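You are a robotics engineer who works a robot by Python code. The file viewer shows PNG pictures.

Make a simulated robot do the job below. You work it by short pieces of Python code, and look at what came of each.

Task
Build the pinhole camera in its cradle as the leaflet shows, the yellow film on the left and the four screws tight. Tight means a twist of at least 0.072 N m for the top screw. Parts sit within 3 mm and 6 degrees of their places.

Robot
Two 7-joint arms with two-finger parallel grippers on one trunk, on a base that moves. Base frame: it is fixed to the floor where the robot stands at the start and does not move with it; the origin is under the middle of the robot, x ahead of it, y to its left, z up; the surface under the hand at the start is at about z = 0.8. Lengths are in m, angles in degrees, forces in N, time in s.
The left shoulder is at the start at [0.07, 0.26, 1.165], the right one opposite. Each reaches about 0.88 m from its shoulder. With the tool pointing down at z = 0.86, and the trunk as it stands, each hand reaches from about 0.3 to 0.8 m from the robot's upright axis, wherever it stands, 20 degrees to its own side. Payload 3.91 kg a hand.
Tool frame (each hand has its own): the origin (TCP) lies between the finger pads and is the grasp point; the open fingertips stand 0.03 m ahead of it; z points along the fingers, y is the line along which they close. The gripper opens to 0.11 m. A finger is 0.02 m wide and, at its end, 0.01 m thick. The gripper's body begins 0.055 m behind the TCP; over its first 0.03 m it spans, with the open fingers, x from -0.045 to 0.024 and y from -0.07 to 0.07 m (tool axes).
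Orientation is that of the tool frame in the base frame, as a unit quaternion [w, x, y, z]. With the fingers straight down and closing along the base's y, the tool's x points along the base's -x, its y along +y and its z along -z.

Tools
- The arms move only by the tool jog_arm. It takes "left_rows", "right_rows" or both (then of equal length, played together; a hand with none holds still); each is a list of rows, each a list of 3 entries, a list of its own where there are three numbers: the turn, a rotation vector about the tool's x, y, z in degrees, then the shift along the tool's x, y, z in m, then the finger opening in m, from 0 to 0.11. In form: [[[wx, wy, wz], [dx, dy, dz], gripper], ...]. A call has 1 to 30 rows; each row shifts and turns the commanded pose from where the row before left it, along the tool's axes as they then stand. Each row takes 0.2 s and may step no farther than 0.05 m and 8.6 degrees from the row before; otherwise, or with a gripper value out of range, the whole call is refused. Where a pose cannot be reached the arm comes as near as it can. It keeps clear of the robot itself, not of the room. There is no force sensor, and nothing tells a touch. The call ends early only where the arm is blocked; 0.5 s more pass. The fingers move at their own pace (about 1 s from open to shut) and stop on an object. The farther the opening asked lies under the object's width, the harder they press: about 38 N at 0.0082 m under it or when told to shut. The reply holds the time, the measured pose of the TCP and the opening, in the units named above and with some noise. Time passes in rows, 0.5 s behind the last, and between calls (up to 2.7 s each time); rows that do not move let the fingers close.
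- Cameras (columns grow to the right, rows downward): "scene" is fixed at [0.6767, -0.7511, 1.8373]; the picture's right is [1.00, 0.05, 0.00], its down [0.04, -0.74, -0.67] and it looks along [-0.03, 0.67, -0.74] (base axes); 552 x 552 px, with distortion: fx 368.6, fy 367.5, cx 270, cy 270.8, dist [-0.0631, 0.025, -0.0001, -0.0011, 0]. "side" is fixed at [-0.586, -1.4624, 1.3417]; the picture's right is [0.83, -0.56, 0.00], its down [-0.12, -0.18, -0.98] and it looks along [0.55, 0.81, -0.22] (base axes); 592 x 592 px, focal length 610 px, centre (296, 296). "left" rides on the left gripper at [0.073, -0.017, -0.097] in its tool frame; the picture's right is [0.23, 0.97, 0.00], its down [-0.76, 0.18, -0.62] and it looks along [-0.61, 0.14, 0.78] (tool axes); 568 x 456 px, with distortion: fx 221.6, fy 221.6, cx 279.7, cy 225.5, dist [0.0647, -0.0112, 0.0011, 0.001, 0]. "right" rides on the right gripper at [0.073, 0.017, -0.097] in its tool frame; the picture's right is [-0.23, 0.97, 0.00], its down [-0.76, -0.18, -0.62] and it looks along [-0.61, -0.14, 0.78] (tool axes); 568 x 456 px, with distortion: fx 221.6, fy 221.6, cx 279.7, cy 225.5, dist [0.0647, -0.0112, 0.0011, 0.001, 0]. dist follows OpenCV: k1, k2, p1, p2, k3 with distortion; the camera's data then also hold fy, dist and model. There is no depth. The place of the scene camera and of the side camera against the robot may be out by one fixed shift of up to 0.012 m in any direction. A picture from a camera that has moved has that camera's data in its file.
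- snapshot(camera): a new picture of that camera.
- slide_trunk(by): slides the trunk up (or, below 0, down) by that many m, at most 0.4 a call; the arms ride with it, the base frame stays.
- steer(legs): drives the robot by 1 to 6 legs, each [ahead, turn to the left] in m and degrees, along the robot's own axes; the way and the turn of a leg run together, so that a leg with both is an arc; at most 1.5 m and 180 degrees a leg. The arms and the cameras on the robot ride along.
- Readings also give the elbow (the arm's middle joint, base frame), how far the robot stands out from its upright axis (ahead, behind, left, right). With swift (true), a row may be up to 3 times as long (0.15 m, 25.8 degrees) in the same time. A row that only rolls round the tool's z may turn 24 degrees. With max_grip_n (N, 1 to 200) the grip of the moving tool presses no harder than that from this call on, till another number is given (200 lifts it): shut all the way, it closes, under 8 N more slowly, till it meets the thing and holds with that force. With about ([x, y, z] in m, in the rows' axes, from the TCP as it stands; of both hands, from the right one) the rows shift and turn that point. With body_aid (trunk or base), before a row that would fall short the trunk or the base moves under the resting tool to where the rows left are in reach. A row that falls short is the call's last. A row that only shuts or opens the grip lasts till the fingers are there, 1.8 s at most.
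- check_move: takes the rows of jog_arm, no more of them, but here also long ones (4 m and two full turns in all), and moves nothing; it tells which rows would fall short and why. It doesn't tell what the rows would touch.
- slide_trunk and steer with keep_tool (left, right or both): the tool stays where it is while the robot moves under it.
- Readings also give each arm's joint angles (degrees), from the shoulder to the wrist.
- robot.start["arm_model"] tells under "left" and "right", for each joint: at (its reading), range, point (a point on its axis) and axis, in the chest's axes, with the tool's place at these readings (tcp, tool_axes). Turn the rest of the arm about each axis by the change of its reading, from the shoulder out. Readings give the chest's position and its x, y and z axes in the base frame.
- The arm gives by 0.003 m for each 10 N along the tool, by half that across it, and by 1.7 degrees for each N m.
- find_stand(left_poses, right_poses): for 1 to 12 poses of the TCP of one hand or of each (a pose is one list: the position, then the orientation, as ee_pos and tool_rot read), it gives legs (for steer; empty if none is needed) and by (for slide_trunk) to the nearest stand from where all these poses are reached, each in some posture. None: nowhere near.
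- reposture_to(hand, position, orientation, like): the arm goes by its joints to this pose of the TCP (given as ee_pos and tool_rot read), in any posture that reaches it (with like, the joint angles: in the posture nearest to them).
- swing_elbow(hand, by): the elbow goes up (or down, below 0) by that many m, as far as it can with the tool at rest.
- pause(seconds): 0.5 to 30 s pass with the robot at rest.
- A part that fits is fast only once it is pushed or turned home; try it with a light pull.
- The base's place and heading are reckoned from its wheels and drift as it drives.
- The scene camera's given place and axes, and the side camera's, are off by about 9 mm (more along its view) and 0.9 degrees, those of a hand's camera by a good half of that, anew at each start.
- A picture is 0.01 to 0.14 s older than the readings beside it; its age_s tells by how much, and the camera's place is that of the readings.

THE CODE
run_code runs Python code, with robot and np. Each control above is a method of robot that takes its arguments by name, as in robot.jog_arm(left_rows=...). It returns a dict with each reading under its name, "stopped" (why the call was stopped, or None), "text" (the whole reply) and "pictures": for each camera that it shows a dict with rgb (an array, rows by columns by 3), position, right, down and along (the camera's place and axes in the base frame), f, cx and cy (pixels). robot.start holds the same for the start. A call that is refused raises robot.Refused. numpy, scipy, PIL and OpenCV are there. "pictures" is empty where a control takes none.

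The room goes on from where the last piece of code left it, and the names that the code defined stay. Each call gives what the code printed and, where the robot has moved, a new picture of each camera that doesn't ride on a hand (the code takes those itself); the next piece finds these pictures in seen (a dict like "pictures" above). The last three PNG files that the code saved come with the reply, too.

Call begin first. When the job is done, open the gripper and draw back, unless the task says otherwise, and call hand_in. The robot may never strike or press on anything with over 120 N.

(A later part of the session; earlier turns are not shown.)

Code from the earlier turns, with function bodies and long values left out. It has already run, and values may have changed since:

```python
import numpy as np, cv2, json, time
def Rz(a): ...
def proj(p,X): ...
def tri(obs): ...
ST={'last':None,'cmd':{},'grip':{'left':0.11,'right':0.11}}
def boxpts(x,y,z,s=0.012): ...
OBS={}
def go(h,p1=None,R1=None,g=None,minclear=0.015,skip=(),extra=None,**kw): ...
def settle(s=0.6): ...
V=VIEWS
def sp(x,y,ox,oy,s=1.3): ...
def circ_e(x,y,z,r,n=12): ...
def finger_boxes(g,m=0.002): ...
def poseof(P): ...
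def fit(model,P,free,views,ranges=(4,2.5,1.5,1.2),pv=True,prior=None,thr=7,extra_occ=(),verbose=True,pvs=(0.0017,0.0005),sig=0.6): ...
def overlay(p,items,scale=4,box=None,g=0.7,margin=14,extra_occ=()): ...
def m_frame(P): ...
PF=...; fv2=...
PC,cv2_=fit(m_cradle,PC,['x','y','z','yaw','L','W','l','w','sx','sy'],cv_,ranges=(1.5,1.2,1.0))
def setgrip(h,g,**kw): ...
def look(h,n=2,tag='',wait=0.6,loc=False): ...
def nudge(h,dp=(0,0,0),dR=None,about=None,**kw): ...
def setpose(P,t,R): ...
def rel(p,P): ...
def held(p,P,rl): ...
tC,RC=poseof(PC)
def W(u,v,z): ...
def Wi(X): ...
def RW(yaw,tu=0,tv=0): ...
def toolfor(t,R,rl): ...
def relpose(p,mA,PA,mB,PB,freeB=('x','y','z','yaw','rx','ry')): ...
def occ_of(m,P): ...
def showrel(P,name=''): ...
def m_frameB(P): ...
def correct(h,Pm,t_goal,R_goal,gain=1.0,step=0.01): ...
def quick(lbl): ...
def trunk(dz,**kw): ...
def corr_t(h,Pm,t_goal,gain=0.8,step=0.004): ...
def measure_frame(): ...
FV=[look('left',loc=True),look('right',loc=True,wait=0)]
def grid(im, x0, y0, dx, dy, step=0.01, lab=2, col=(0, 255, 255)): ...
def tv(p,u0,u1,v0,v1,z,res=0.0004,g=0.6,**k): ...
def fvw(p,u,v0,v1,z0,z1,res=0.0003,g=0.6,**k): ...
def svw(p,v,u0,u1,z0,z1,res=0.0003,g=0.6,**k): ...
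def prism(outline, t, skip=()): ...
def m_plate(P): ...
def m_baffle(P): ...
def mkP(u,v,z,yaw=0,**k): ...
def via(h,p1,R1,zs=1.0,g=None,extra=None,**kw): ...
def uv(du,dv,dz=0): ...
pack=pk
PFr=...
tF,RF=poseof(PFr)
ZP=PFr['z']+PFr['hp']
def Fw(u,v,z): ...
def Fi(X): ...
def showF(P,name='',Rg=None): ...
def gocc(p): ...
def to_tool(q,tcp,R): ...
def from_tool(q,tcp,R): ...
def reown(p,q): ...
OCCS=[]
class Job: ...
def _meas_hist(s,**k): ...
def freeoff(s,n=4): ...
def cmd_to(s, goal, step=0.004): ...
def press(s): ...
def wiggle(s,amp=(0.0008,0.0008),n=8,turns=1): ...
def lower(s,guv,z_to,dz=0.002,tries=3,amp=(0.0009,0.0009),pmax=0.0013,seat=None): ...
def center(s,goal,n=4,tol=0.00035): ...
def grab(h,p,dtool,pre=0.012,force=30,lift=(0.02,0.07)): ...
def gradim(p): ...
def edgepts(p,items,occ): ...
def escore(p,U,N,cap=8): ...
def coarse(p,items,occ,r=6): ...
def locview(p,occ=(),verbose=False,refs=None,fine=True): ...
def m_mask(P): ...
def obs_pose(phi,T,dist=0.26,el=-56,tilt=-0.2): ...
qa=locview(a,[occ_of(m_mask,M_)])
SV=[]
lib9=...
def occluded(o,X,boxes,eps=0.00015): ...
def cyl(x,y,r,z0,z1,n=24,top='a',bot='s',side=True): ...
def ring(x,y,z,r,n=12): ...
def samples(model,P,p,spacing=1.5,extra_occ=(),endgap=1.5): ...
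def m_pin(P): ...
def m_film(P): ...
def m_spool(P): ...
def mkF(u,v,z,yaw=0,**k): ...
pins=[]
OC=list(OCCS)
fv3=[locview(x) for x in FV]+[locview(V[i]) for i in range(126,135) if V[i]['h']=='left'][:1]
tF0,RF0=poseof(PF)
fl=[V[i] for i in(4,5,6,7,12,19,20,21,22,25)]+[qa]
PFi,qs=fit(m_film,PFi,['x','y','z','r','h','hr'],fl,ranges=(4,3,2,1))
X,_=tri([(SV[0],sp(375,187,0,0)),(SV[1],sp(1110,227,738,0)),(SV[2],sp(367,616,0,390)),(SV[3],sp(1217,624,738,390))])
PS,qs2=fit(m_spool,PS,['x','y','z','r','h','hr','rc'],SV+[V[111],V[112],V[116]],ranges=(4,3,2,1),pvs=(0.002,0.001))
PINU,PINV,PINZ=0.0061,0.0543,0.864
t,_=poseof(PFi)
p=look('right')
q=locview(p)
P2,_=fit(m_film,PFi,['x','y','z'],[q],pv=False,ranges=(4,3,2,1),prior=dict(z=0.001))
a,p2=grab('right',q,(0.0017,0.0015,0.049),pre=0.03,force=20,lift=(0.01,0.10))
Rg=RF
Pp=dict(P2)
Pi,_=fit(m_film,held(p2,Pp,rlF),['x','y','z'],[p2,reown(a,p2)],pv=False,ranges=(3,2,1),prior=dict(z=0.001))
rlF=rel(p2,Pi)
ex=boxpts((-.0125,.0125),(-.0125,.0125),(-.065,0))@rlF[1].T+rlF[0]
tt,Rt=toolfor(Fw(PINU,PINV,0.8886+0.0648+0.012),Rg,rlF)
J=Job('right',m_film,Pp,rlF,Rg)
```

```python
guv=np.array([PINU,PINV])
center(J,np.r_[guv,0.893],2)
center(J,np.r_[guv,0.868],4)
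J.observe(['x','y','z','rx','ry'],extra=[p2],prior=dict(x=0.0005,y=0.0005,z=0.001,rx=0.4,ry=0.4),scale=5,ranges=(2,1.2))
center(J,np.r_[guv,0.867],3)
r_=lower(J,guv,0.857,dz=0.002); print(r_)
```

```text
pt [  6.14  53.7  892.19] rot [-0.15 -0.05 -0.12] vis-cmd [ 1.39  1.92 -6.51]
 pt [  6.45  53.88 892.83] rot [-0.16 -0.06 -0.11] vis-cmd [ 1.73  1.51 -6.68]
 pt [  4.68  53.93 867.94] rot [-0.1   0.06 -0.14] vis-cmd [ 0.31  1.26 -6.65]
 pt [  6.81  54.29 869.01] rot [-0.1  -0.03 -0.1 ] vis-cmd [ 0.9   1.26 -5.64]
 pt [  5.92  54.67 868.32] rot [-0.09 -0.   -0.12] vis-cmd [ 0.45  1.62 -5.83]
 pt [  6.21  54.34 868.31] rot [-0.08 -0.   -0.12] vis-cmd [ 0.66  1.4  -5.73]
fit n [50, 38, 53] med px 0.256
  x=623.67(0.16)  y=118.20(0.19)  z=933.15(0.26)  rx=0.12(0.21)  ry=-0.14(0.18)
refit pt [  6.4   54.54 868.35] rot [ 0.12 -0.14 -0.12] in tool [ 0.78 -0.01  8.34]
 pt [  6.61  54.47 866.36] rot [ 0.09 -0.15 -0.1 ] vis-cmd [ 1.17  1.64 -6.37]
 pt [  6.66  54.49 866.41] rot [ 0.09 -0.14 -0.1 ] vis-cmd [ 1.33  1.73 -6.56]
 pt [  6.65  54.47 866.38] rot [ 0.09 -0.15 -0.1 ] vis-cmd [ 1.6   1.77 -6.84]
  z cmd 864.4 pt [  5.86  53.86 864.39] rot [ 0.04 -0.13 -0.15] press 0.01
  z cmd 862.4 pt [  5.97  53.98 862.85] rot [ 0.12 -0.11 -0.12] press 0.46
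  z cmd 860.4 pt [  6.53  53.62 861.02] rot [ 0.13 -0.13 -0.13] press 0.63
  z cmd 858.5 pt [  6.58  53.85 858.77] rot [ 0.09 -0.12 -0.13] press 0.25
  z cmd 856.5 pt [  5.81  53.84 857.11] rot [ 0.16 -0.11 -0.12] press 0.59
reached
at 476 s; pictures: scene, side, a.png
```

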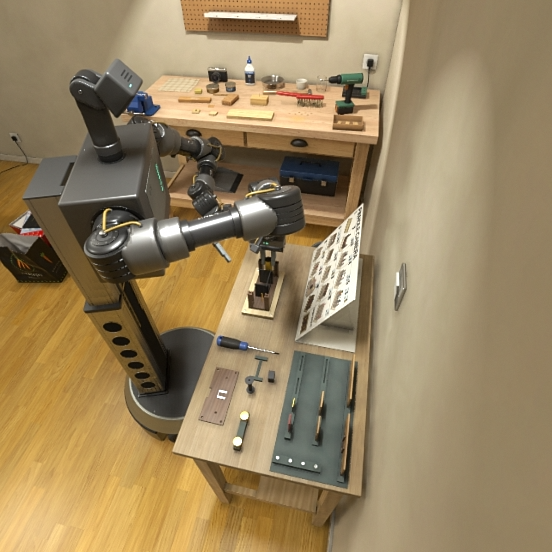

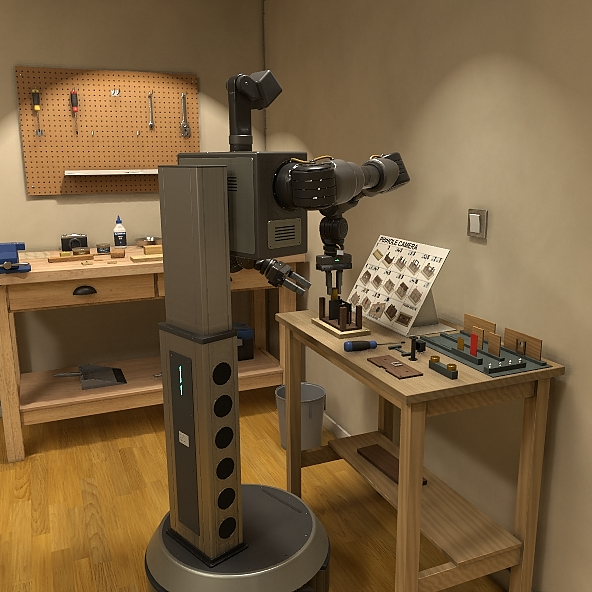

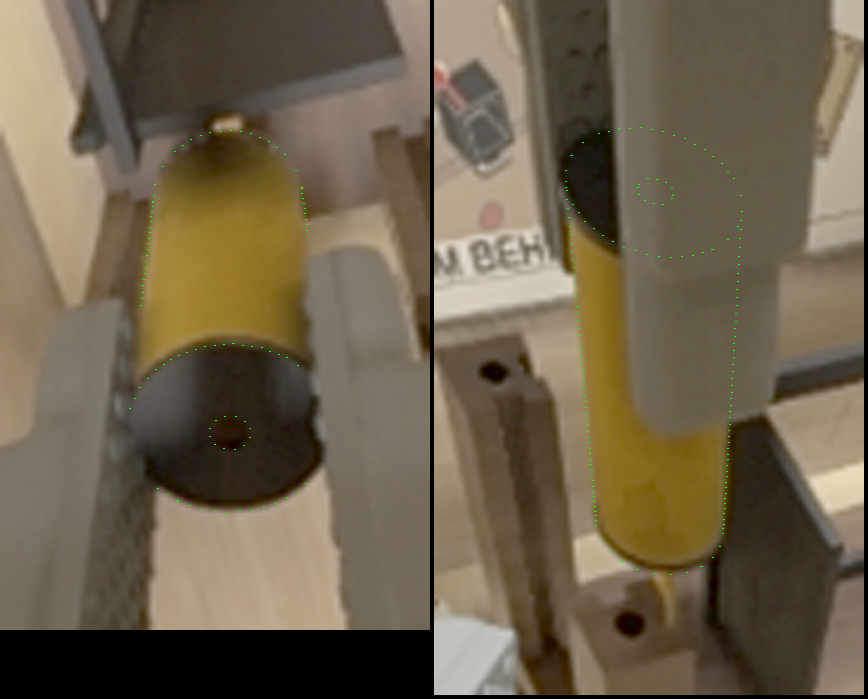

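```python
guv=np.array([PINU,0.0539]); J.o0[2]+=0.0004
r_=lower(J,guv,0.832,dz=0.006,tries=0,pmax=0.002); print(r_)
if r_=='reached': r_=lower(J,guv,0.815,dz=0.0025,tries=0,seat=0.8212); print(r_)
J.observe(scale=5,margin=35)
```

```text
z cmd 851.1 pt [  5.82  54.11 850.84] rot [ 0.05 -0.08 -0.12] press -0.27
  z cmd 844.8 pt [  5.99  54.35 846.32] rot [ 0.06  0.53 -0.25] press 1.48
  z cmd 839.8 pt [  6.23  54.44 841.56] rot [ 0.16  0.19 -0.12] press 1.74
  z cmd 835.1 pt [  6.52  53.94 836.95] rot [ 0.07  0.1  -0.17] press 1.89
  z cmd 831.5 pt [  6.44  54.32 832.73] rot [ 0.07  0.07 -0.1 ] press 1.23
  z cmd 831.5 pt [  6.44  54.32 832.78] rot [ 0.08  0.07 -0.1 ] press 1.28
  z cmd 831.5 pt [  6.45  54.3  832.79] rot [ 0.08  0.07 -0.11] press 1.29
  z cmd 831.5 pt [  6.45  54.3  832.79] rot [ 0.07  0.07 -0.11] press 1.29
  z cmd 831.5 pt [  6.44  54.3  832.79] rot [ 0.07  0.07 -0.11] press 1.29
  z cmd 831.5 pt [  6.45  54.31 832.8 ] rot [ 0.07  0.07 -0.11] press 1.30
  z cmd 831.5 pt [  6.45  54.3  832.78] rot [ 0.09  0.07 -0.11] press 1.28
  z cmd 831.5 pt [  6.45  54.31 832.77] rot [ 0.08  0.07 -0.1 ] press 1.27
  z cmd 831.5 pt [  6.45  54.3  832.77] rot [ 0.08  0.06 -0.11] press 1.27
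  z cmd 831.5 pt [  6.44  54.31 832.75] rot [ 0.08  0.06 -0.1 ] press 1.25
  z cmd 831.5 pt [  6.45  54.31 832.81] rot [ 0.08  0.07 -0.11] press 1.31
  z cmd 831.5 pt [  6.45  54.31 832.74] rot [ 0.08  0.06 -0.1 ] press 1.24
  z cmd 831.5 pt [  6.45  54.32 832.76] rot [ 0.07  0.07 -0.1 ] press 1.26
  z cmd 831.5 pt [  6.45  54.32 832.77] rot [ 0.07  0.07 -0.1 ] press 1.27
  z cmd 831.5 pt [  6.45  54.31 832.76] rot [ 0.07  0.07 -0.11] press 1.26
  z cmd 831.5 pt [  6.43  54.31 832.68] rot [ 0.05  0.05 -0.11] press 1.18
  z cmd 831.5 pt [  6.44  54.31 832.71] rot [ 0.07  0.05 -0.1 ] press 1.21
  z cmd 831.5 pt [  6.45  54.31 832.74] rot [ 0.08  0.06 -0.1 ] press 1.24
  z cmd 831.5 pt [  6.45  54.3  832.75] rot [ 0.08  0.06 -0.1 ] press 1.25
  z cmd 831.5 pt [  6.45  54.3  832.75] rot [ 0.08  0.06 -0.1 ] press 1.25
  z cmd 831.5 pt [  6.45  54.3  832.74] rot [ 0.07  0.06 -0.1 ] press 1.24
  z cmd 831.5 pt [  6.45  54.3  832.75] rot [ 0.08  0.06 -0.1 ] press 1.25
  z cmd 831.5 pt [  6.45  54.31 832.75] rot [ 0.07  0.06 -0.1 ] press 1.25
  z cmd 831.5 pt [  6.45  54.31 832.74] rot [ 0.08  0.06 -0.1 ] press 1.24
  z cmd 831.5 pt [  6.45  54.31 832.74] rot [ 0.08  0.06 -0.1 ] press 1.24
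  z cmd 831.5 pt [  6.45  54.32 832.75] rot [ 0.07  0.06 -0.1 ] press 1.25
  z cmd 831.5 pt [  6.45  54.3  832.75] rot [ 0.08  0.06 -0.1 ] press 1.25
  z cmd 831.5 pt [  6.46  54.3  832.74] rot [ 0.07  0.06 -0.1 ] press 1.24
  z cmd 831.5 pt [  6.45  54.31 832.7 ] rot [ 0.08  0.06 -0.1 ] press 1.20
  z cmd 831.5 pt [  6.46  54.31 832.73] rot [ 0.08  0.05 -0.1 ] press 1.23
  z cmd 831.5 pt [  6.45  54.32 832.74] rot [ 0.08  0.05 -0.09] press 1.24
  z cmd 831.5 pt [  6.44  54.31 832.66] rot [ 0.07  0.05 -0.1 ] press 1.16
  z cmd 831.5 pt [  6.45  54.31 832.68] rot [ 0.08  0.06 -0.1 ] press 1.18
  z cmd 831.5 pt [  6.46  54.31 832.74] rot [ 0.08  0.06 -0.1 ] press 1.24
  z cmd 831.5 pt [  6.45  54.3  832.65] rot [ 0.07  0.05 -0.1 ] press 1.15
  z cmd 831.5 pt [  6.45  54.3  832.66] rot [ 0.06  0.05 -0.1 ] press 1.16
  z cmd 831.5 pt [  6.45  54.3  832.72] rot [ 0.08  0.05 -0.1 ] press 1.22
  z cmd 831.5 pt [  6.45  54.3  832.7 ] rot [ 0.08  0.05 -0.09] press 1.20
  z cmd 831.5 pt [  6.45  54.3  832.66] rot [ 0.07  0.05 -0.1 ] press 1.16
  z cmd 831.5 pt [  6.46  54.31 832.71] rot [ 0.08  0.05 -0.1 ] press 1.21
  z cmd 831.5 pt [  6.44  54.31 832.62] rot [ 0.07  0.05 -0.09] press 1.12
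  z cmd 831.5 pt [  6.44  54.31 832.62] rot [ 0.07  0.05 -0.09] press 1.12
  z cmd 831.5 pt [  6.45  54.31 832.64] rot [ 0.07  0.04 -0.09] press 1.14
  z cmd 831.5 pt [  6.45  54.32 832.67] rot [ 0.07  0.05 -0.09] press 1.17
  z cmd 831.5 pt [  6.44  54.31 832.56] rot [ 0.07  0.05 -0.09] press 1.06
reached
  z cmd 830.1 pt [  5.83  53.63 830.65] rot [ 0.11 -0.03 -0.05] press 0.59
  z cmd 827.7 pt [  5.87  53.64 828.51] rot [ 0.07  0.05 -0.06] press 0.85
  z cmd 825.5 pt [  5.85  53.94 826.27] rot [ 0.05 -0.   -0.05] press 0.76
  z cmd 823.3 pt [  5.92  54.09 825.06] rot [ 0.06  0.01 -0.07] press 1.80
blocked
at 521 s; pictures: scene, side, a.png
```

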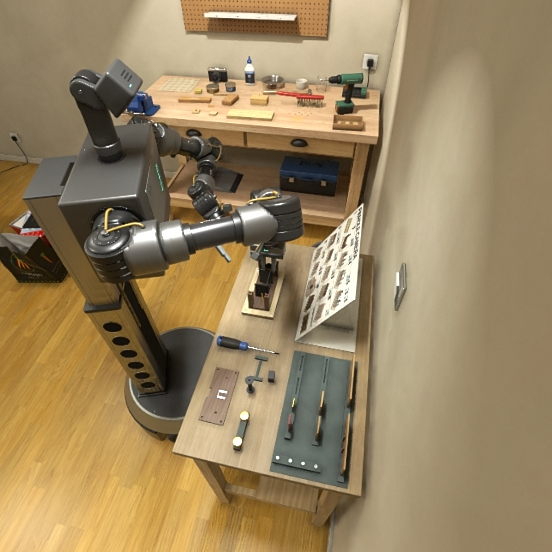

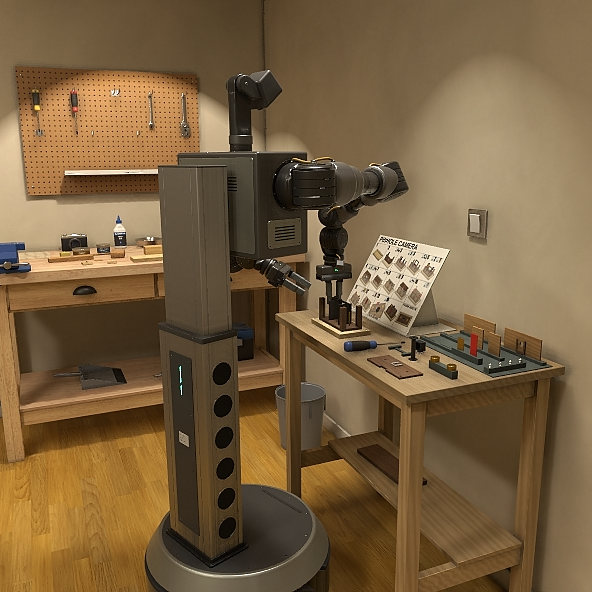

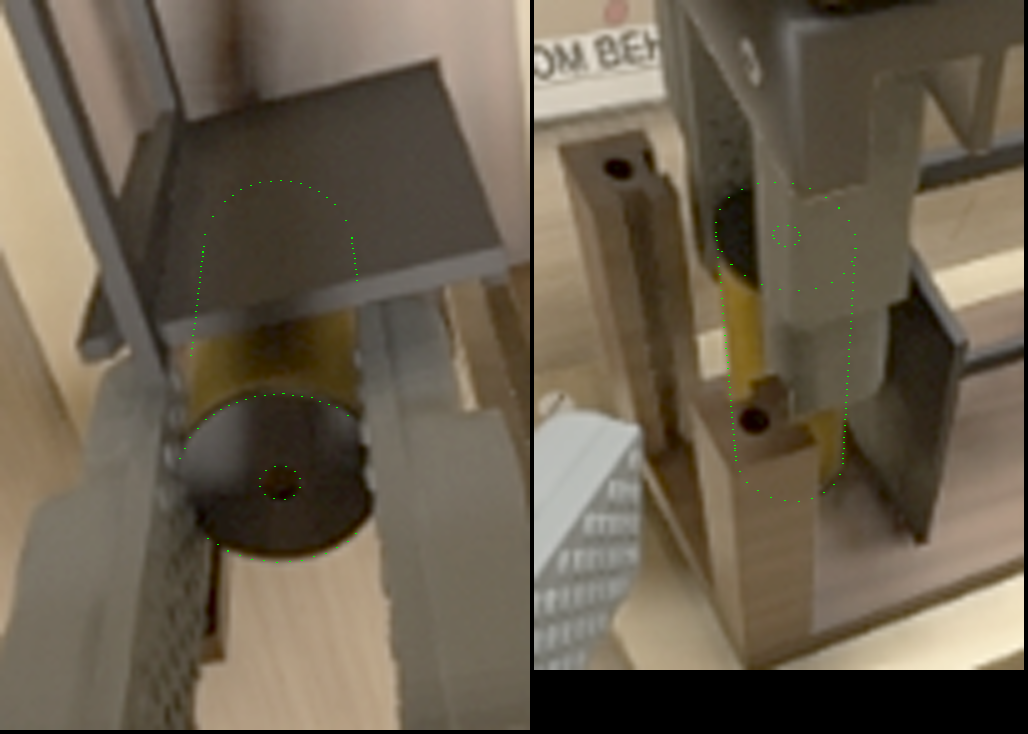

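```python
def lower(s,guv,z_to,dz=0.002,tries=3,amp=(0.0009,0.0009),pmax=0.0013,seat=None):
    t=0; zc=s.e[2]
    while s.e[2]>z_to+0.0006:
        zn=max(min(zc,s.e[2])-dz,s.e[2]-dz-0.0005,z_to-0.0005)
        if abs(zn-zc)<1e-5 and zn<=z_to: break
        zc=zn; z0=s.e[2]
        cmd_to(s,[guv[0],guv[1],zc]); s.meas(show=False); pr=press(s)
        print('  z cmd %.1f'%(zc*1000),'pt',(s.e*1000).round(2),'rot',s.r.round(2),'press %.2f'%(pr*1000))
        if pr>pmax and z0-s.e[2]>0.7*dz and pr<pmax+0.0008: continue   # still moving along
        while pr>pmax:
            if seat is not None and s.e[2]<seat: return 'seated'
            if t>=tries: return 'blocked'
            t+=1; wiggle(s,np.array(amp)*(1+0.4*(t-1))); s.meas(show=False); pr=press(s)
            print('  wiggle','pt',(s.e*1000).round(2),'rot',s.r.round(2),'press %.2f'%(pr*1000))
        s.n=getattr(s,'n',0)+1
        if s.n%60==0: return 'too many'
    return 'reached'
for z in(0.8215,0.8195):
    cmd_to(J,np.r_[guv,z]); J.meas(); print(press(J))
    if press(J)>0.003: break
```

```text
pt [  5.62  54.14 822.14] rot [-0.15  0.26 -0.16] vis-cmd [ 1.21  2.21 -5.55]
0.0006366871016436921
 pt [  5.73  54.27 820.61] rot [-0.07  0.3  -0.18] vis-cmd [ 1.05  1.98 -5.08]
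0.0011150591285839246
at 523 s; pictures: scene, side
```

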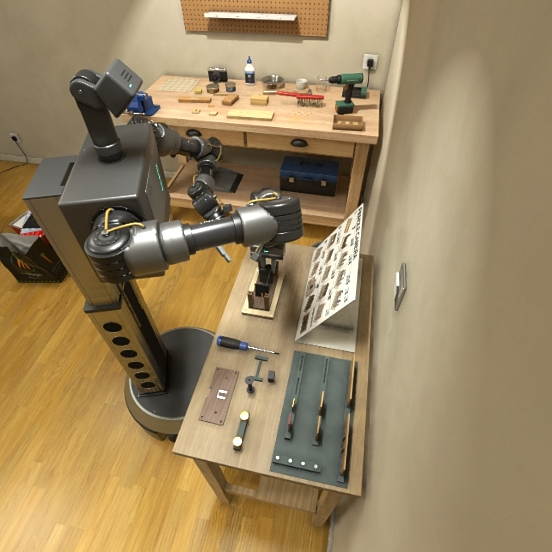

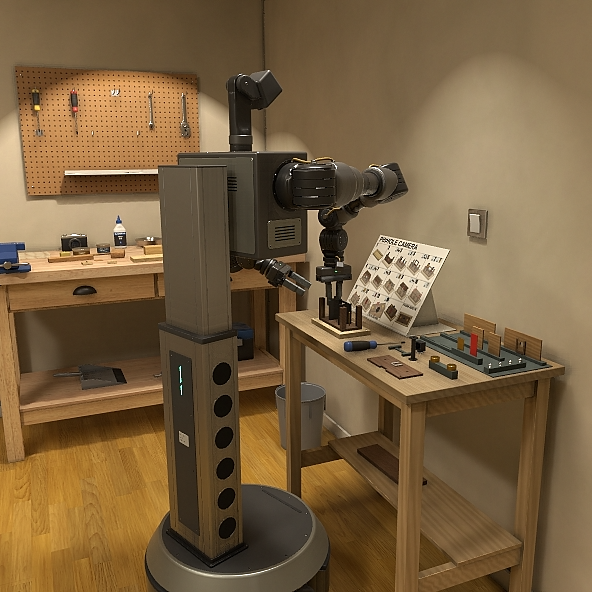

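```python
setgrip('right',0.032); settle(0.5)
nudge('right',(0,0,0.03),step=0.006); nudge('right',(0,0,0.03),step=0.02)
a=look('right'); b=look('left',wait=0); FI=mkF(PINU,PINV,0.8844,r=0.0124,h=0.0648,hr=0.00245)
qa=locview(a,[occ_of(m_film,FI)]); qb=locview(b,[occ_of(m_film,FI),gocc(qa)])
FI,_=fit(m_film,FI,['x','y','z'],[qa,qb],pv=False,extra_occ=[gocc(qa),occ_of(m_frame,PFr)]+[occ_of(*o) for o in OCCS],ranges=(3,2,1.5,1)); showF(FI)
OCCS.append((m_film,FI))
im=[overlay(x,[(m_film,FI)],4,margin=35) for x in(qa,qb)]
t,_=poseof(PS)
via('right',t+[0,0,0.06],RW(90),0.98,g=0.045,minclear=0.005)
p=look('right'); P2,_=fit(m_spool,PS,['x','y','z'],[p],pv=False,ranges=(5,3,2,1),prior=dict(z=0.002)); print('top in tool',rel(p,P2)[0]*1000)
pack(im+[overlay(p,[(m_spool,P2)],4,margin=40)],'a.png')
```

```text
fit n [51, 75] med px 0.168
  x=624.16(0.11)  y=117.27(0.10)  z=884.31(0.20)
 F u,v,z mm [  6.88  53.57 884.31] rot [0. 0. 0.]
fit n [78] med px 0.095
  x=583.60(0.17)  y=-295.32(0.33)  z=862.70(0.79)
top in tool [ 3.0918 -0.8489 56.1909]
at 532 s; pictures: scene, side, a.png
```

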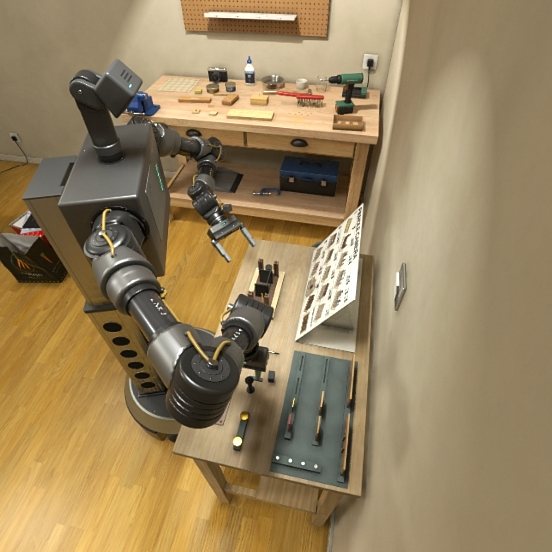

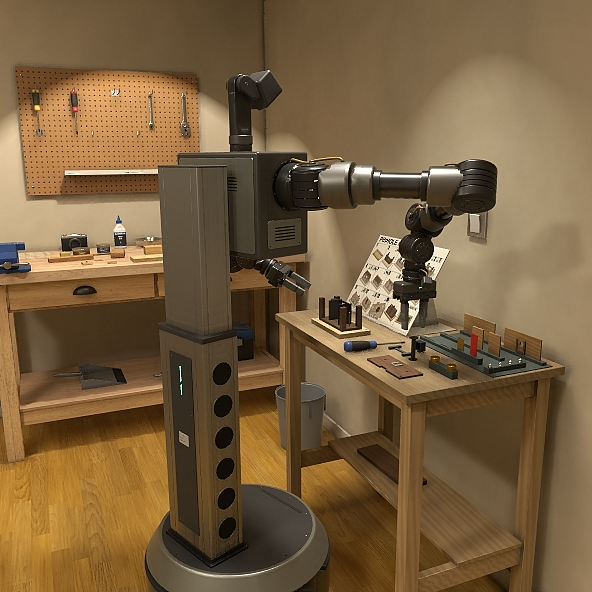

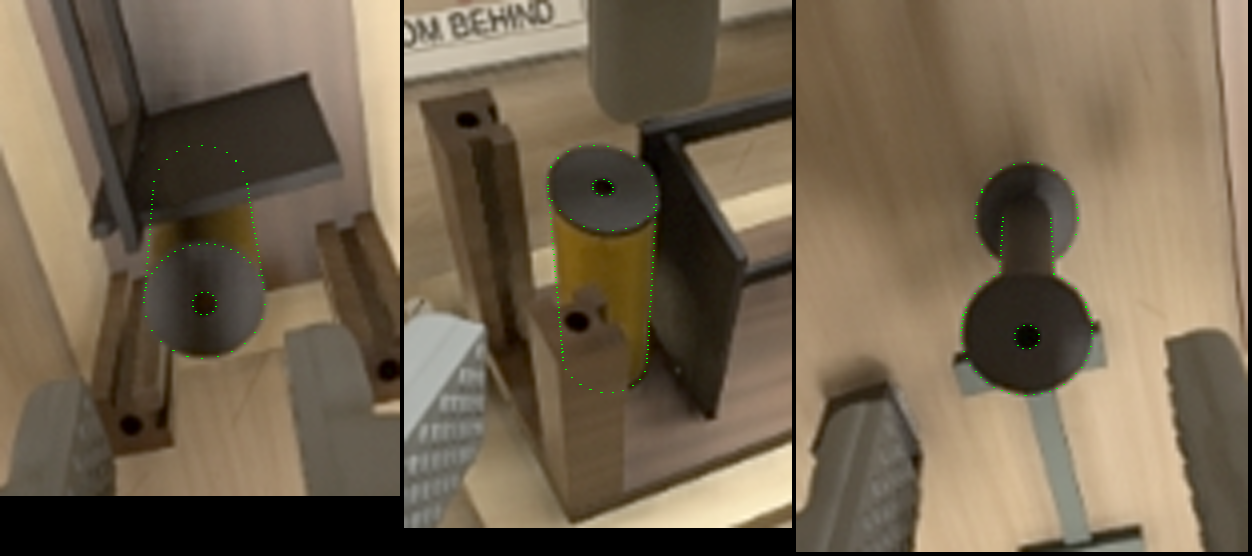

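```python
PINV=0.054
a,p2=grab('right',p,(0.0031,-0.0007,0.039),pre=0.031,force=16,lift=(0.01,0.10))
rlS=(np.array([0.0,-0.0002,0.017]),RW(90).T@RF)
Pp=dict(P2,r=0.0125,h=0.0648)
Pi,_=fit(m_spool,held(p2,Pp,rlS),['x','y','z','rx','ry'],[p2],pv=False,ranges=(4,3,2,1),prior=dict(z=0.001,rx=2,ry=2)); rlS=rel(p2,Pi); print(rlS[0]*1000)
im=[overlay(p2,[(m_spool,Pi)],4,margin=35)]
ex=boxpts((-.0125,.0125),(-.0125,.0125),(-.065,0))@rlS[1].T+rlS[0]
tt,Rt=toolfor(Fw(PINU,-PINV,0.8886+0.0648+0.014),Rg,(rlS[0],RW(90).T@RF))
go('right',[tt[0],tt[1],1.0],Rt,quiet=True,extra=ex)
go('right',tt,Rt,skip=('frame',),extra=ex,step=0.02)
J=Job('right',m_spool,Pp,rlS,Rg); J.pt=np.array([0,0,-0.0648]); J.meas()
J.observe(['x','y','z','rx','ry'],extra=[p2],prior=dict(x=0.001,y=0.001,z=0.0015,rx=1,ry=1),name=None)
pack(im+[overlay(x,[(m_spool,J.Pm)],5,margin=25) for x in(J.q,J.qb)],'a.png')
```

```text
opening 0.0227 0.0227
fit n [80] med px 0.188
  x=584.62(0.25)  y=-295.15(0.46)  z=971.97(0.67)  rx=-0.04(0.28)  ry=-1.04(0.23)
[-1.3551 -0.1582 16.8383]
right t 542.5 pos [0.6061 0.014  0.9816] err mm [ 2.4  3.7 -2.6] rot err [ 0.03  0.32 -0.03] open 0.0227 J [100.7, 11.8, -110.1, 122.6, -69.2, -0.3, 129.4] stop None
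 pt [  8.11 -53.04 898.49] rot [ 0.43 -0.93 -0.37] vis-cmd [ 1.06  0.34 -4.13]
fit n [76, 108, 79] med px 0.24
  x=605.19(0.12)  y=12.17(0.13)  z=962.88(0.16)  rx=0.55(0.17)  ry=-1.09(0.15)
refit pt [  8.3  -52.61 898.09] rot [ 0.54 -1.09 -0.37] in tool [-1.65 -0.16 17.24]
at 543 s; pictures: scene, side, a.png
```

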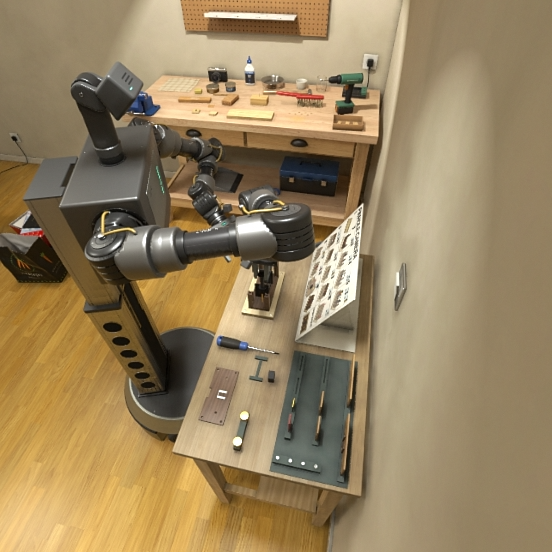

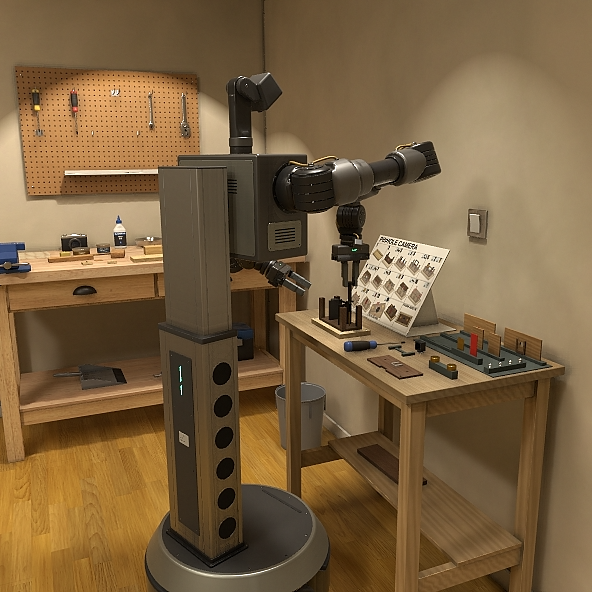

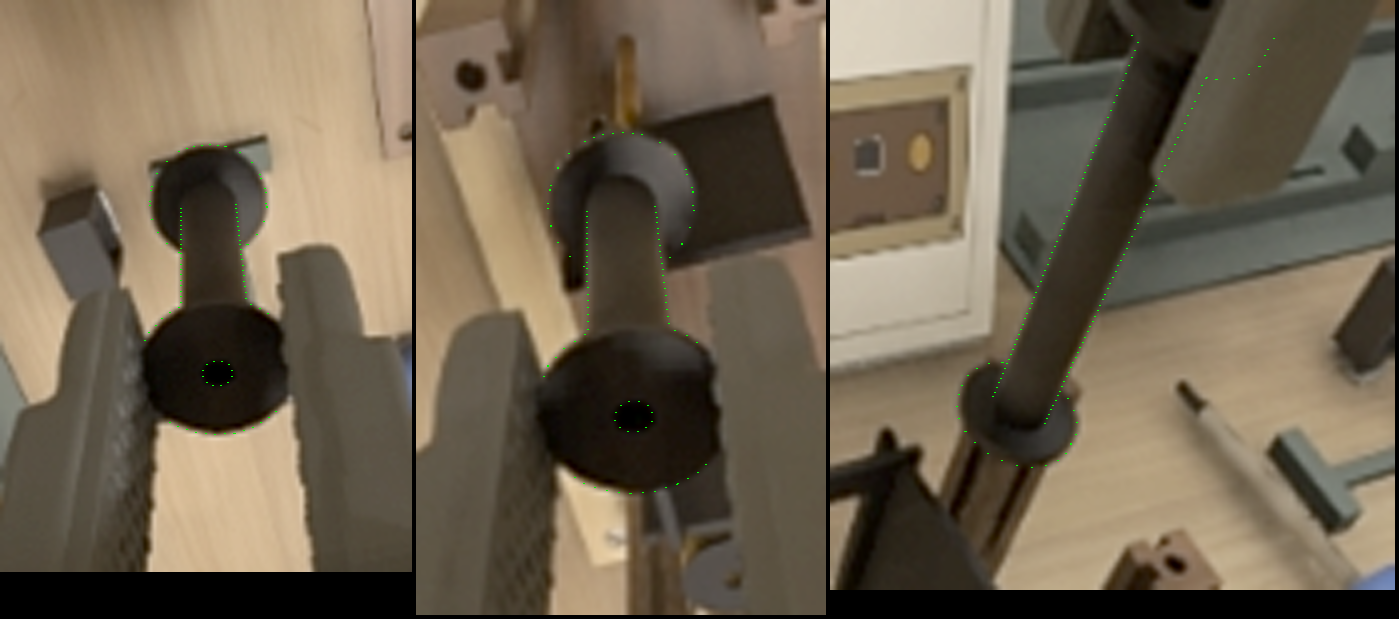

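```python
guv=np.array([PINU,-PINV])
center(J,np.r_[guv,0.893],2)
center(J,np.r_[guv,0.868],5)
r_=lower(J,guv,0.857,dz=0.002); print(r_)
if r_=='reached':
    J.observe(['x','y','z','rx','ry'],prior=dict(x=0.001,y=0.001,z=0.0015,rx=1,ry=1),name=None,ranges=(2,1.2))
    r_=lower(J,guv,0.828,dz=0.006,tries=0,pmax=0.002); print(r_)
if r_=='reached': r_=lower(J,guv,0.8195,dz=0.0025,tries=0,pmax=0.002,seat=0.8212); print(r_)
J.observe(scale=5,margin=35)
```

```text
pt [  6.37 -54.67 892.8 ] rot [-0.13 -0.22  0.11] vis-cmd [ 1.02 -0.14 -4.32]
 pt [  5.18 -53.64 892.67] rot [-0.1  -0.26  0.12] vis-cmd [ 0.04  0.17 -4.65]
 pt [  6.65 -54.26 869.11] rot [-0.11 -0.31  0.18] vis-cmd [ 1.02 -0.23 -3.38]
 pt [  6.69 -54.11 867.87] rot [-0.12 -0.28  0.17] vis-cmd [ 1.65 -0.33 -3.51]
 pt [  5.96 -54.1  867.6 ] rot [-0.1  -0.26  0.15] vis-cmd [ 1.23 -0.41 -3.85]
  z cmd 865.6 pt [  6.22 -53.8  864.86] rot [-0.08 -0.29  0.14] press -0.74
  z cmd 862.9 pt [  5.71 -53.72 862.22] rot [-0.05 -0.3   0.16] press -0.64
  z cmd 860.2 pt [  5.86 -53.61 859.69] rot [-0.09 -0.29  0.17] press -0.53
  z cmd 857.7 pt [  5.64 -54.18 857.32] rot [-0.07 -0.24  0.19] press -0.37
reached
fit n [79, 60] med px 0.455
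  x=603.29(0.19)  y=11.50(0.21)  z=922.10(0.26)  rx=-0.62(0.29)  ry=-0.34(0.24)
refit pt [  5.7  -54.93 857.31] rot [-0.62 -0.34  0.19] in tool [-1.52 -0.11 17.26]
  z cmd 851.3 pt [  5.75 -53.63 850.52] rot [-0.62 -0.32  0.21] press -0.79
  z cmd 844.5 pt [  5.63 -52.94 843.71] rot [-0.64 -0.34  0.19] press -0.81
  z cmd 837.7 pt [  5.76 -53.66 836.72] rot [-0.62 -0.37  0.22] press -0.99
  z cmd 830.7 pt [  5.73 -53.84 830.34] rot [-0.52 -0.29  0.22] press -0.38
  z cmd 827.5 pt [  5.84 -54.01 827.05] rot [-0.54 -0.31  0.2 ] press -0.45
reached
  z cmd 824.5 pt [  5.59 -54.14 823.87] rot [-0.39  0.08  0.46] press -0.68
  z cmd 821.4 pt [  6.05 -54.15 821.26] rot [-0.34 -0.12  0.24] press -0.11
  z cmd 819.0 pt [  6.18 -54.09 821.21] rot [-0.26 -0.23  0.22] press 2.20
blocked
at 562 s; pictures: scene, side, a.png
```

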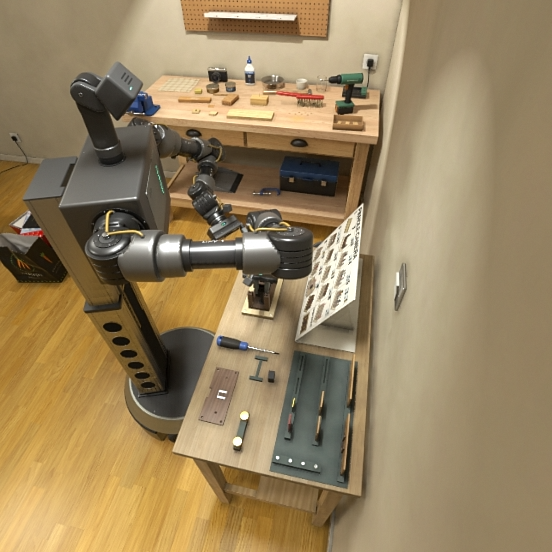

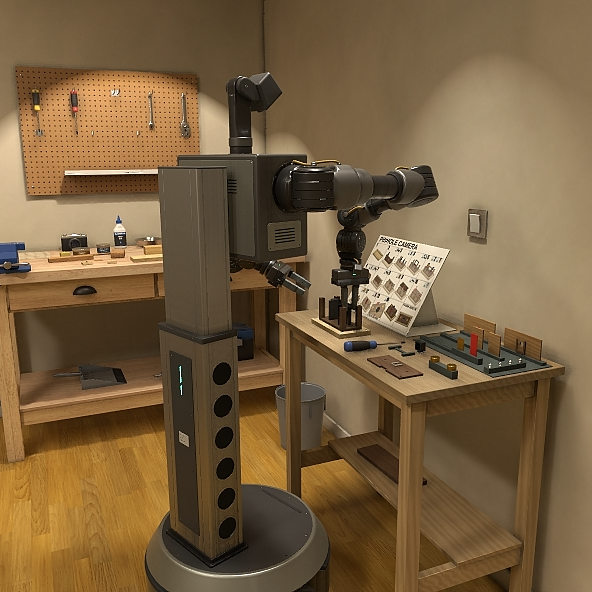

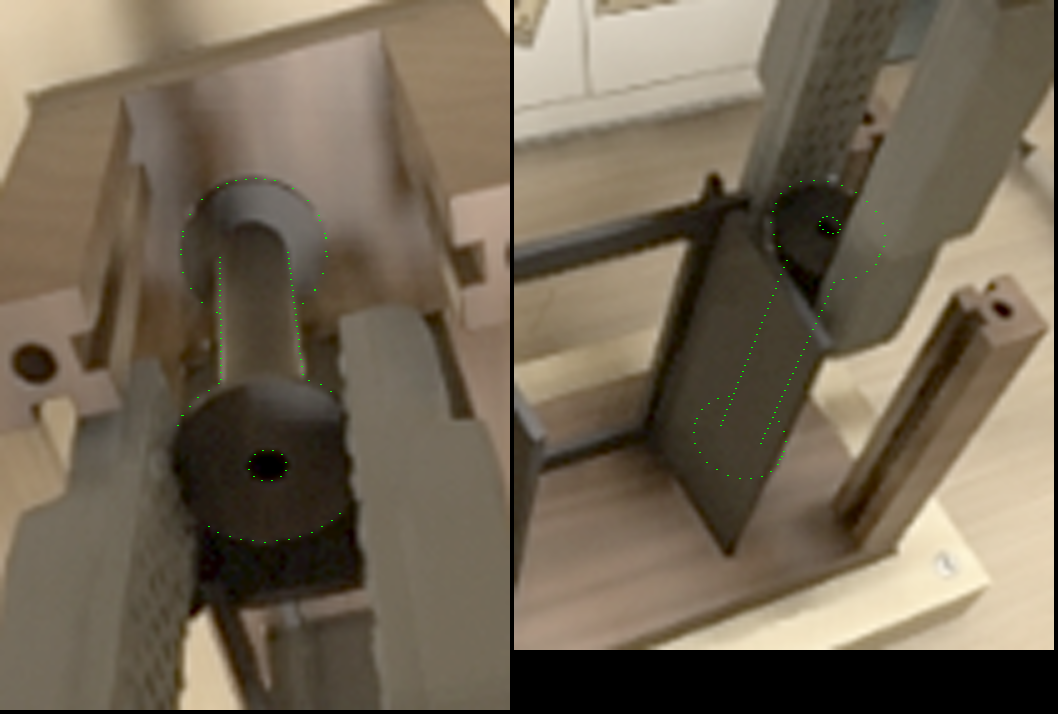

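```python
cmd_to(J,np.r_[guv,0.8218]); setgrip('right',0.032); settle(0.5)
nudge('right',(0,0,0.025),step=0.006); nudge('right',(0,0,0.035),step=0.02)
a=look('right'); b=look('left',wait=0); SP=mkF(PINU,-PINV,0.8844,r=0.0125,h=0.0648,hr=0.00245,rc=0.0059,tf=0.002)
qa=locview(a,[occ_of(m_spool,SP)]); qb=locview(b,[occ_of(m_spool,SP),gocc(qa)])
SP,_=fit(m_spool,SP,['x','y','z'],[qa,qb],pv=False,extra_occ=[gocc(qa),occ_of(m_frame,PFr)]+[occ_of(*o) for o in OCCS],ranges=(3,2,1.5,1)); showF(SP)
OCCS.append((m_spool,SP))
im=[overlay(x,[(m_spool,SP)],4,margin=35) for x in(qa,qb)]
# side walls
PW=[]
rv=[V[i] for i in(111,112,113,114,116,117,121,122)]
for v in(-0.376,-0.446):
    P=mkP(0.25,v,0.871,t=0.004,w=0.046,h=0.058)
    P,_=fit(m_plate,P,['x','y','z','ry'],rv,ranges=(5,4,3),verbose=False,pvs=(0.002,0.001),thr=10)
    P,qs=fit(m_plate,P,['x','y','z','ry','t','w'],rv,ranges=(3,2,1.5,1),pvs=(0.002,0.001),thr=10); showrel(P); PW.append(P)
pack(im+[overlay(x,[(m_plate,P) for P in PW],3) for x in(qs[0],qs[2],qs[7])],'a.png')
```

```text
fit n [60, 39] med px 0.169
  x=604.38(0.11)  y=10.90(0.14)  z=884.80(0.19)
 F u,v,z mm [  6.49 -54.62 884.8 ] rot [0. 0. 0.]
fit n [61, 85, 112, 145, 75, 91, 168, 110] med px 0.078
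  x=788.09(0.48)  y=-347.73(0.46)  z=868.85(1.10)  ry=-0.42(0.19)  t=3.92(0.04)  w=45.15(0.25)
 u,v,z mm [ 251.12 -375.71  868.85] rot [-0.   -0.42  0.  ]
fit n [65, 88, 100, 201, 89, 55, 189, 111] med px 0.071
  x=775.73(0.45)  y=-416.85(0.46)  z=868.66(1.07)  ry=-0.08(0.15)  t=3.97(0.04)  w=45.28(0.24)
 u,v,z mm [ 251.19 -445.92  868.66] rot [ 0.   -0.08  0.  ]
at 567 s; pictures: scene, side, a.png
```

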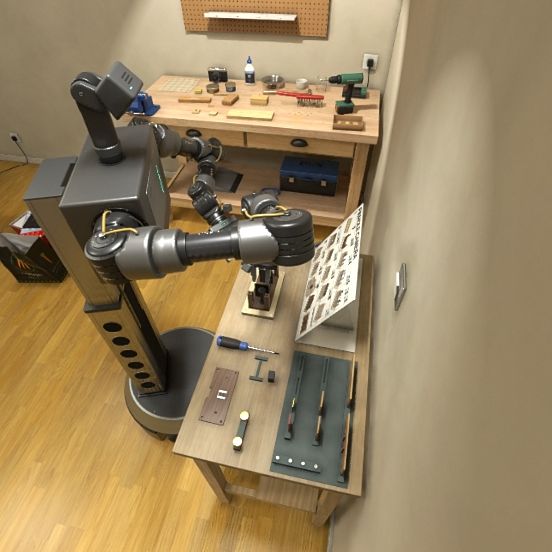

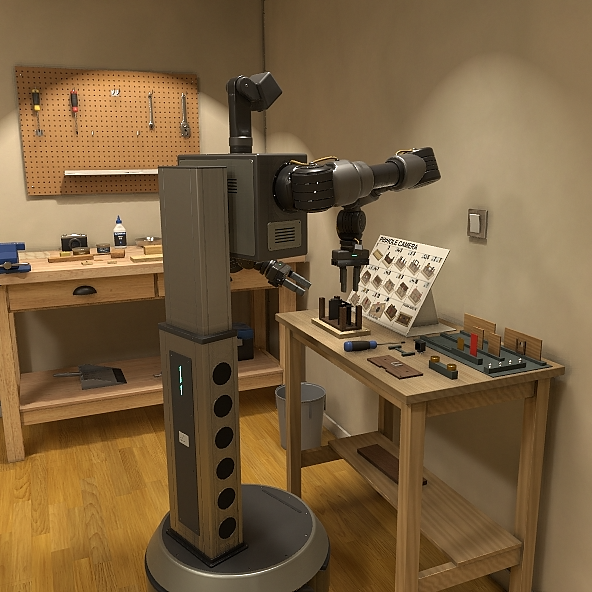

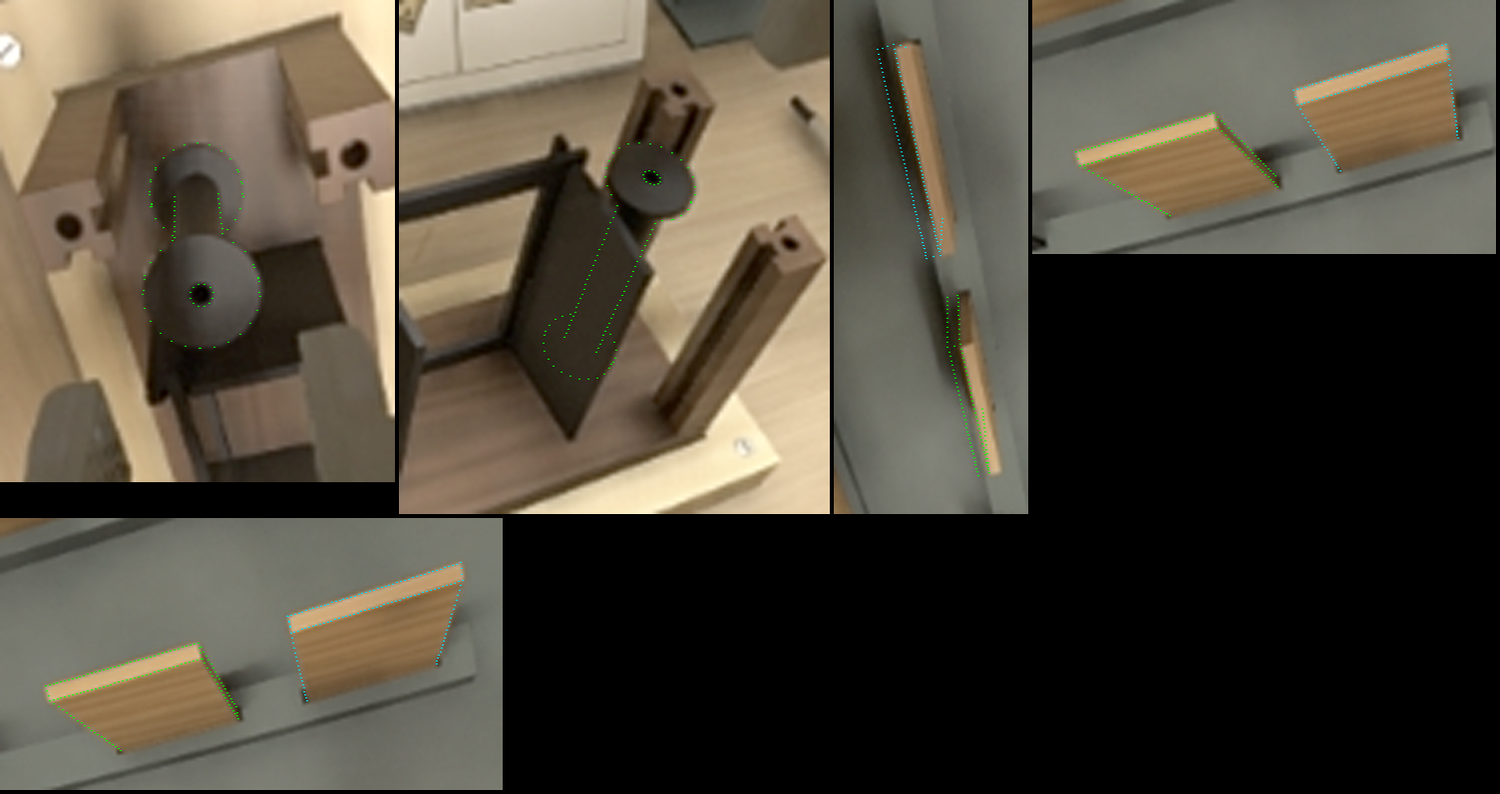

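```python
def hover_fit(model,P,dz=0.055,g=0.03,R=None,free=('x','y','z','ry'),prior=None,thr=8,foot=0.06,wp=True):
    t,_=poseof(P); R=RW(90) if R is None else R
    if wp:
        p0=ST['cmd']['right'][0]
        if p0[2]<0.985: go('right',[p0[0],p0[1],0.985],quiet=True,minclear=-1,step=0.03)
        go('right',W(0.1,-0.28,0.99),R,g=g,quiet=True)
    via('right',t+[0,0,dz],R,0.98,g=g,minclear=0.003)
    p=look('right'); gradim(p)
    sh=coarse(p,[(model,P)],[],r=7); P2=setpose(P,t+sh,poseof(P)[1])
    P2,_=fit(model,P2,list(free),[p],pv=False,thr=thr,ranges=(3,2,1.5,1),prior=prior or dict(z=0.002,ry=1))
    t,R=poseof(P2); top=rel(p,P2)[0]; ft=p['R'].T@(t+R@[0,0,-foot]-p['tcp']); print('top in tool',top*1000,'foot',ft*1000)
    return p,P2,top,ft
for P in PW: P.update(t=0.004,w=0.0456,z=0.870,ry=0)
p,P2,top,ft=hover_fit(m_plate,PW[0])
pack([overlay(p,[(m_plate,P2)],4,box=(200,40,400,260))],'a.png')
```

```text
fit n [113] med px 0.273
  x=785.50(0.26)  y=-347.11(0.56)  z=868.81(1.39)  ry=-0.34(0.30)
top in tool [ 3.8808  1.0751 52.963 ] foot [  3.7946   0.6261 112.9613]
at 573 s; pictures: scene, side, a.png
```

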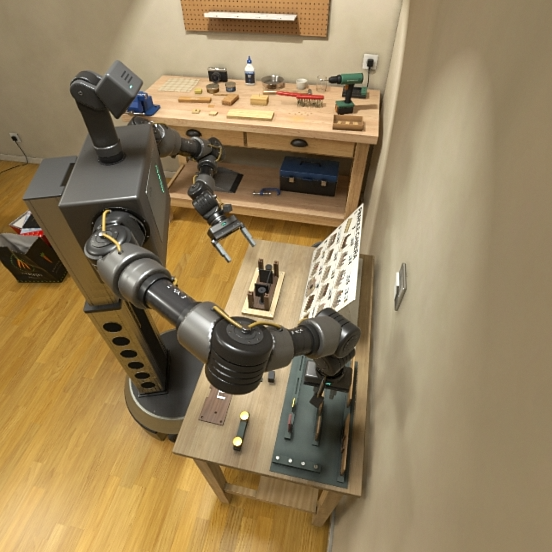

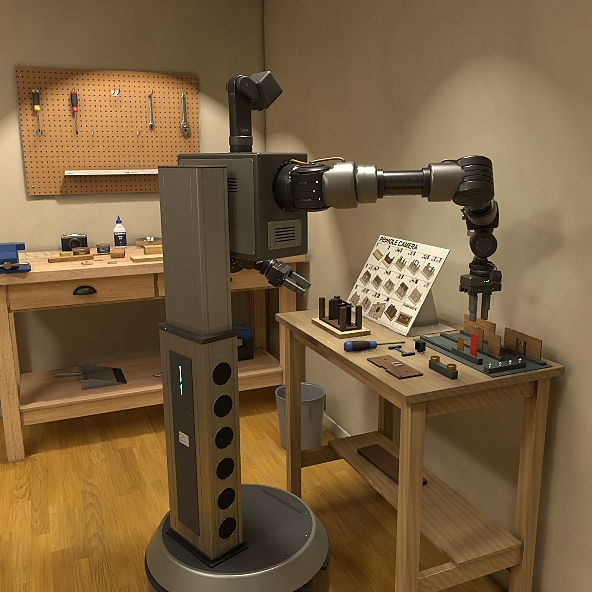

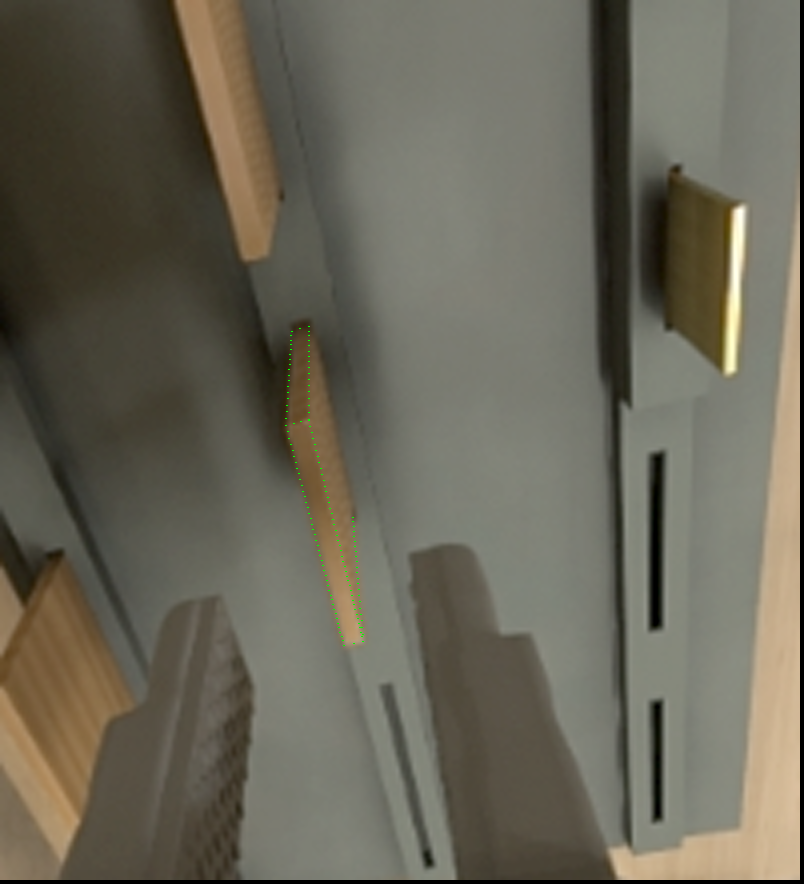

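```python
HW=0.068; GV=PFr['L']/2-PFr['go']; GU=PFr['W']/2-PFr['go']; print(GV,GU)
a,p2=grab('right',p,(top[0],ft[1]+0.0002,top[2]-0.0205),force=32,lift=(0.02,0.09))
def bring(model,Pp,rl,Rg,guv,zbot,h,ex,p2,free=('x','y','z','yaw','rx','ry'),prior=None,zs=1.01,name='a.png',ranges=(4,3,2,1.2),thr=6):
    tt,Rt=toolfor(Fw(guv[0],guv[1],zbot+h),Rg,rl)
    go('right',W(0.08,-0.28,zs),quiet=True,extra=ex)
    go('right',[tt[0],tt[1],max(zs,tt[2])],Rt,quiet=True,extra=ex)
    go('right',tt,Rt,skip=('frame',),extra=ex,step=0.02,quiet=True)
    J=Job('right',model,Pp,rl,Rg); J.pt=np.array([0,0,-h]); J.meas()
    J.observe(list(free),extra=[p2],prior=prior or dict(x=0.0015,y=0.0015,z=0.002,yaw=0.3,rx=0.7,ry=0.5),ranges=ranges,name=name,thr=thr)
    return J
rlW=(np.array([0.0,-0.0002,0.0205]),RW(90).T@RC)
Pp=dict(P2,h=HW,bot=1); Rg=RF@Rz(90)
ex=boxpts((-.002,.002),(-.023,.023),(-HW,0))@rlW[1].T+rlW[0]
J=bring(m_plate,Pp,rlW,Rg,(0,GV),ZP+0.016,HW,ex,p2,free=('x','y','z','yaw','rx','ry','h','w'))
```

```text
0.07610321277005187 0.028324476383604434
opening 0.003 0.003
 pt [  1.57  77.99 902.13] rot [ 0.06  0.2  -0.26] vis-cmd [ 1.88  1.79 -2.45]
fit n [83, 209, 84] med px 0.131
  x=622.08(0.15)  y=142.36(0.09)  z=970.08(0.26)  yaw=79.59(0.20)  rx=0.28(0.22)  ry=-0.08(0.07)  h=68.46(0.42)  w=44.84(0.48)
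refit pt [  0.02  77.98 902.08] rot [ 0.08  0.28 -0.08] in tool [-1.46 -0.16 20.56]
at 587 s; pictures: scene, side, a.png
```

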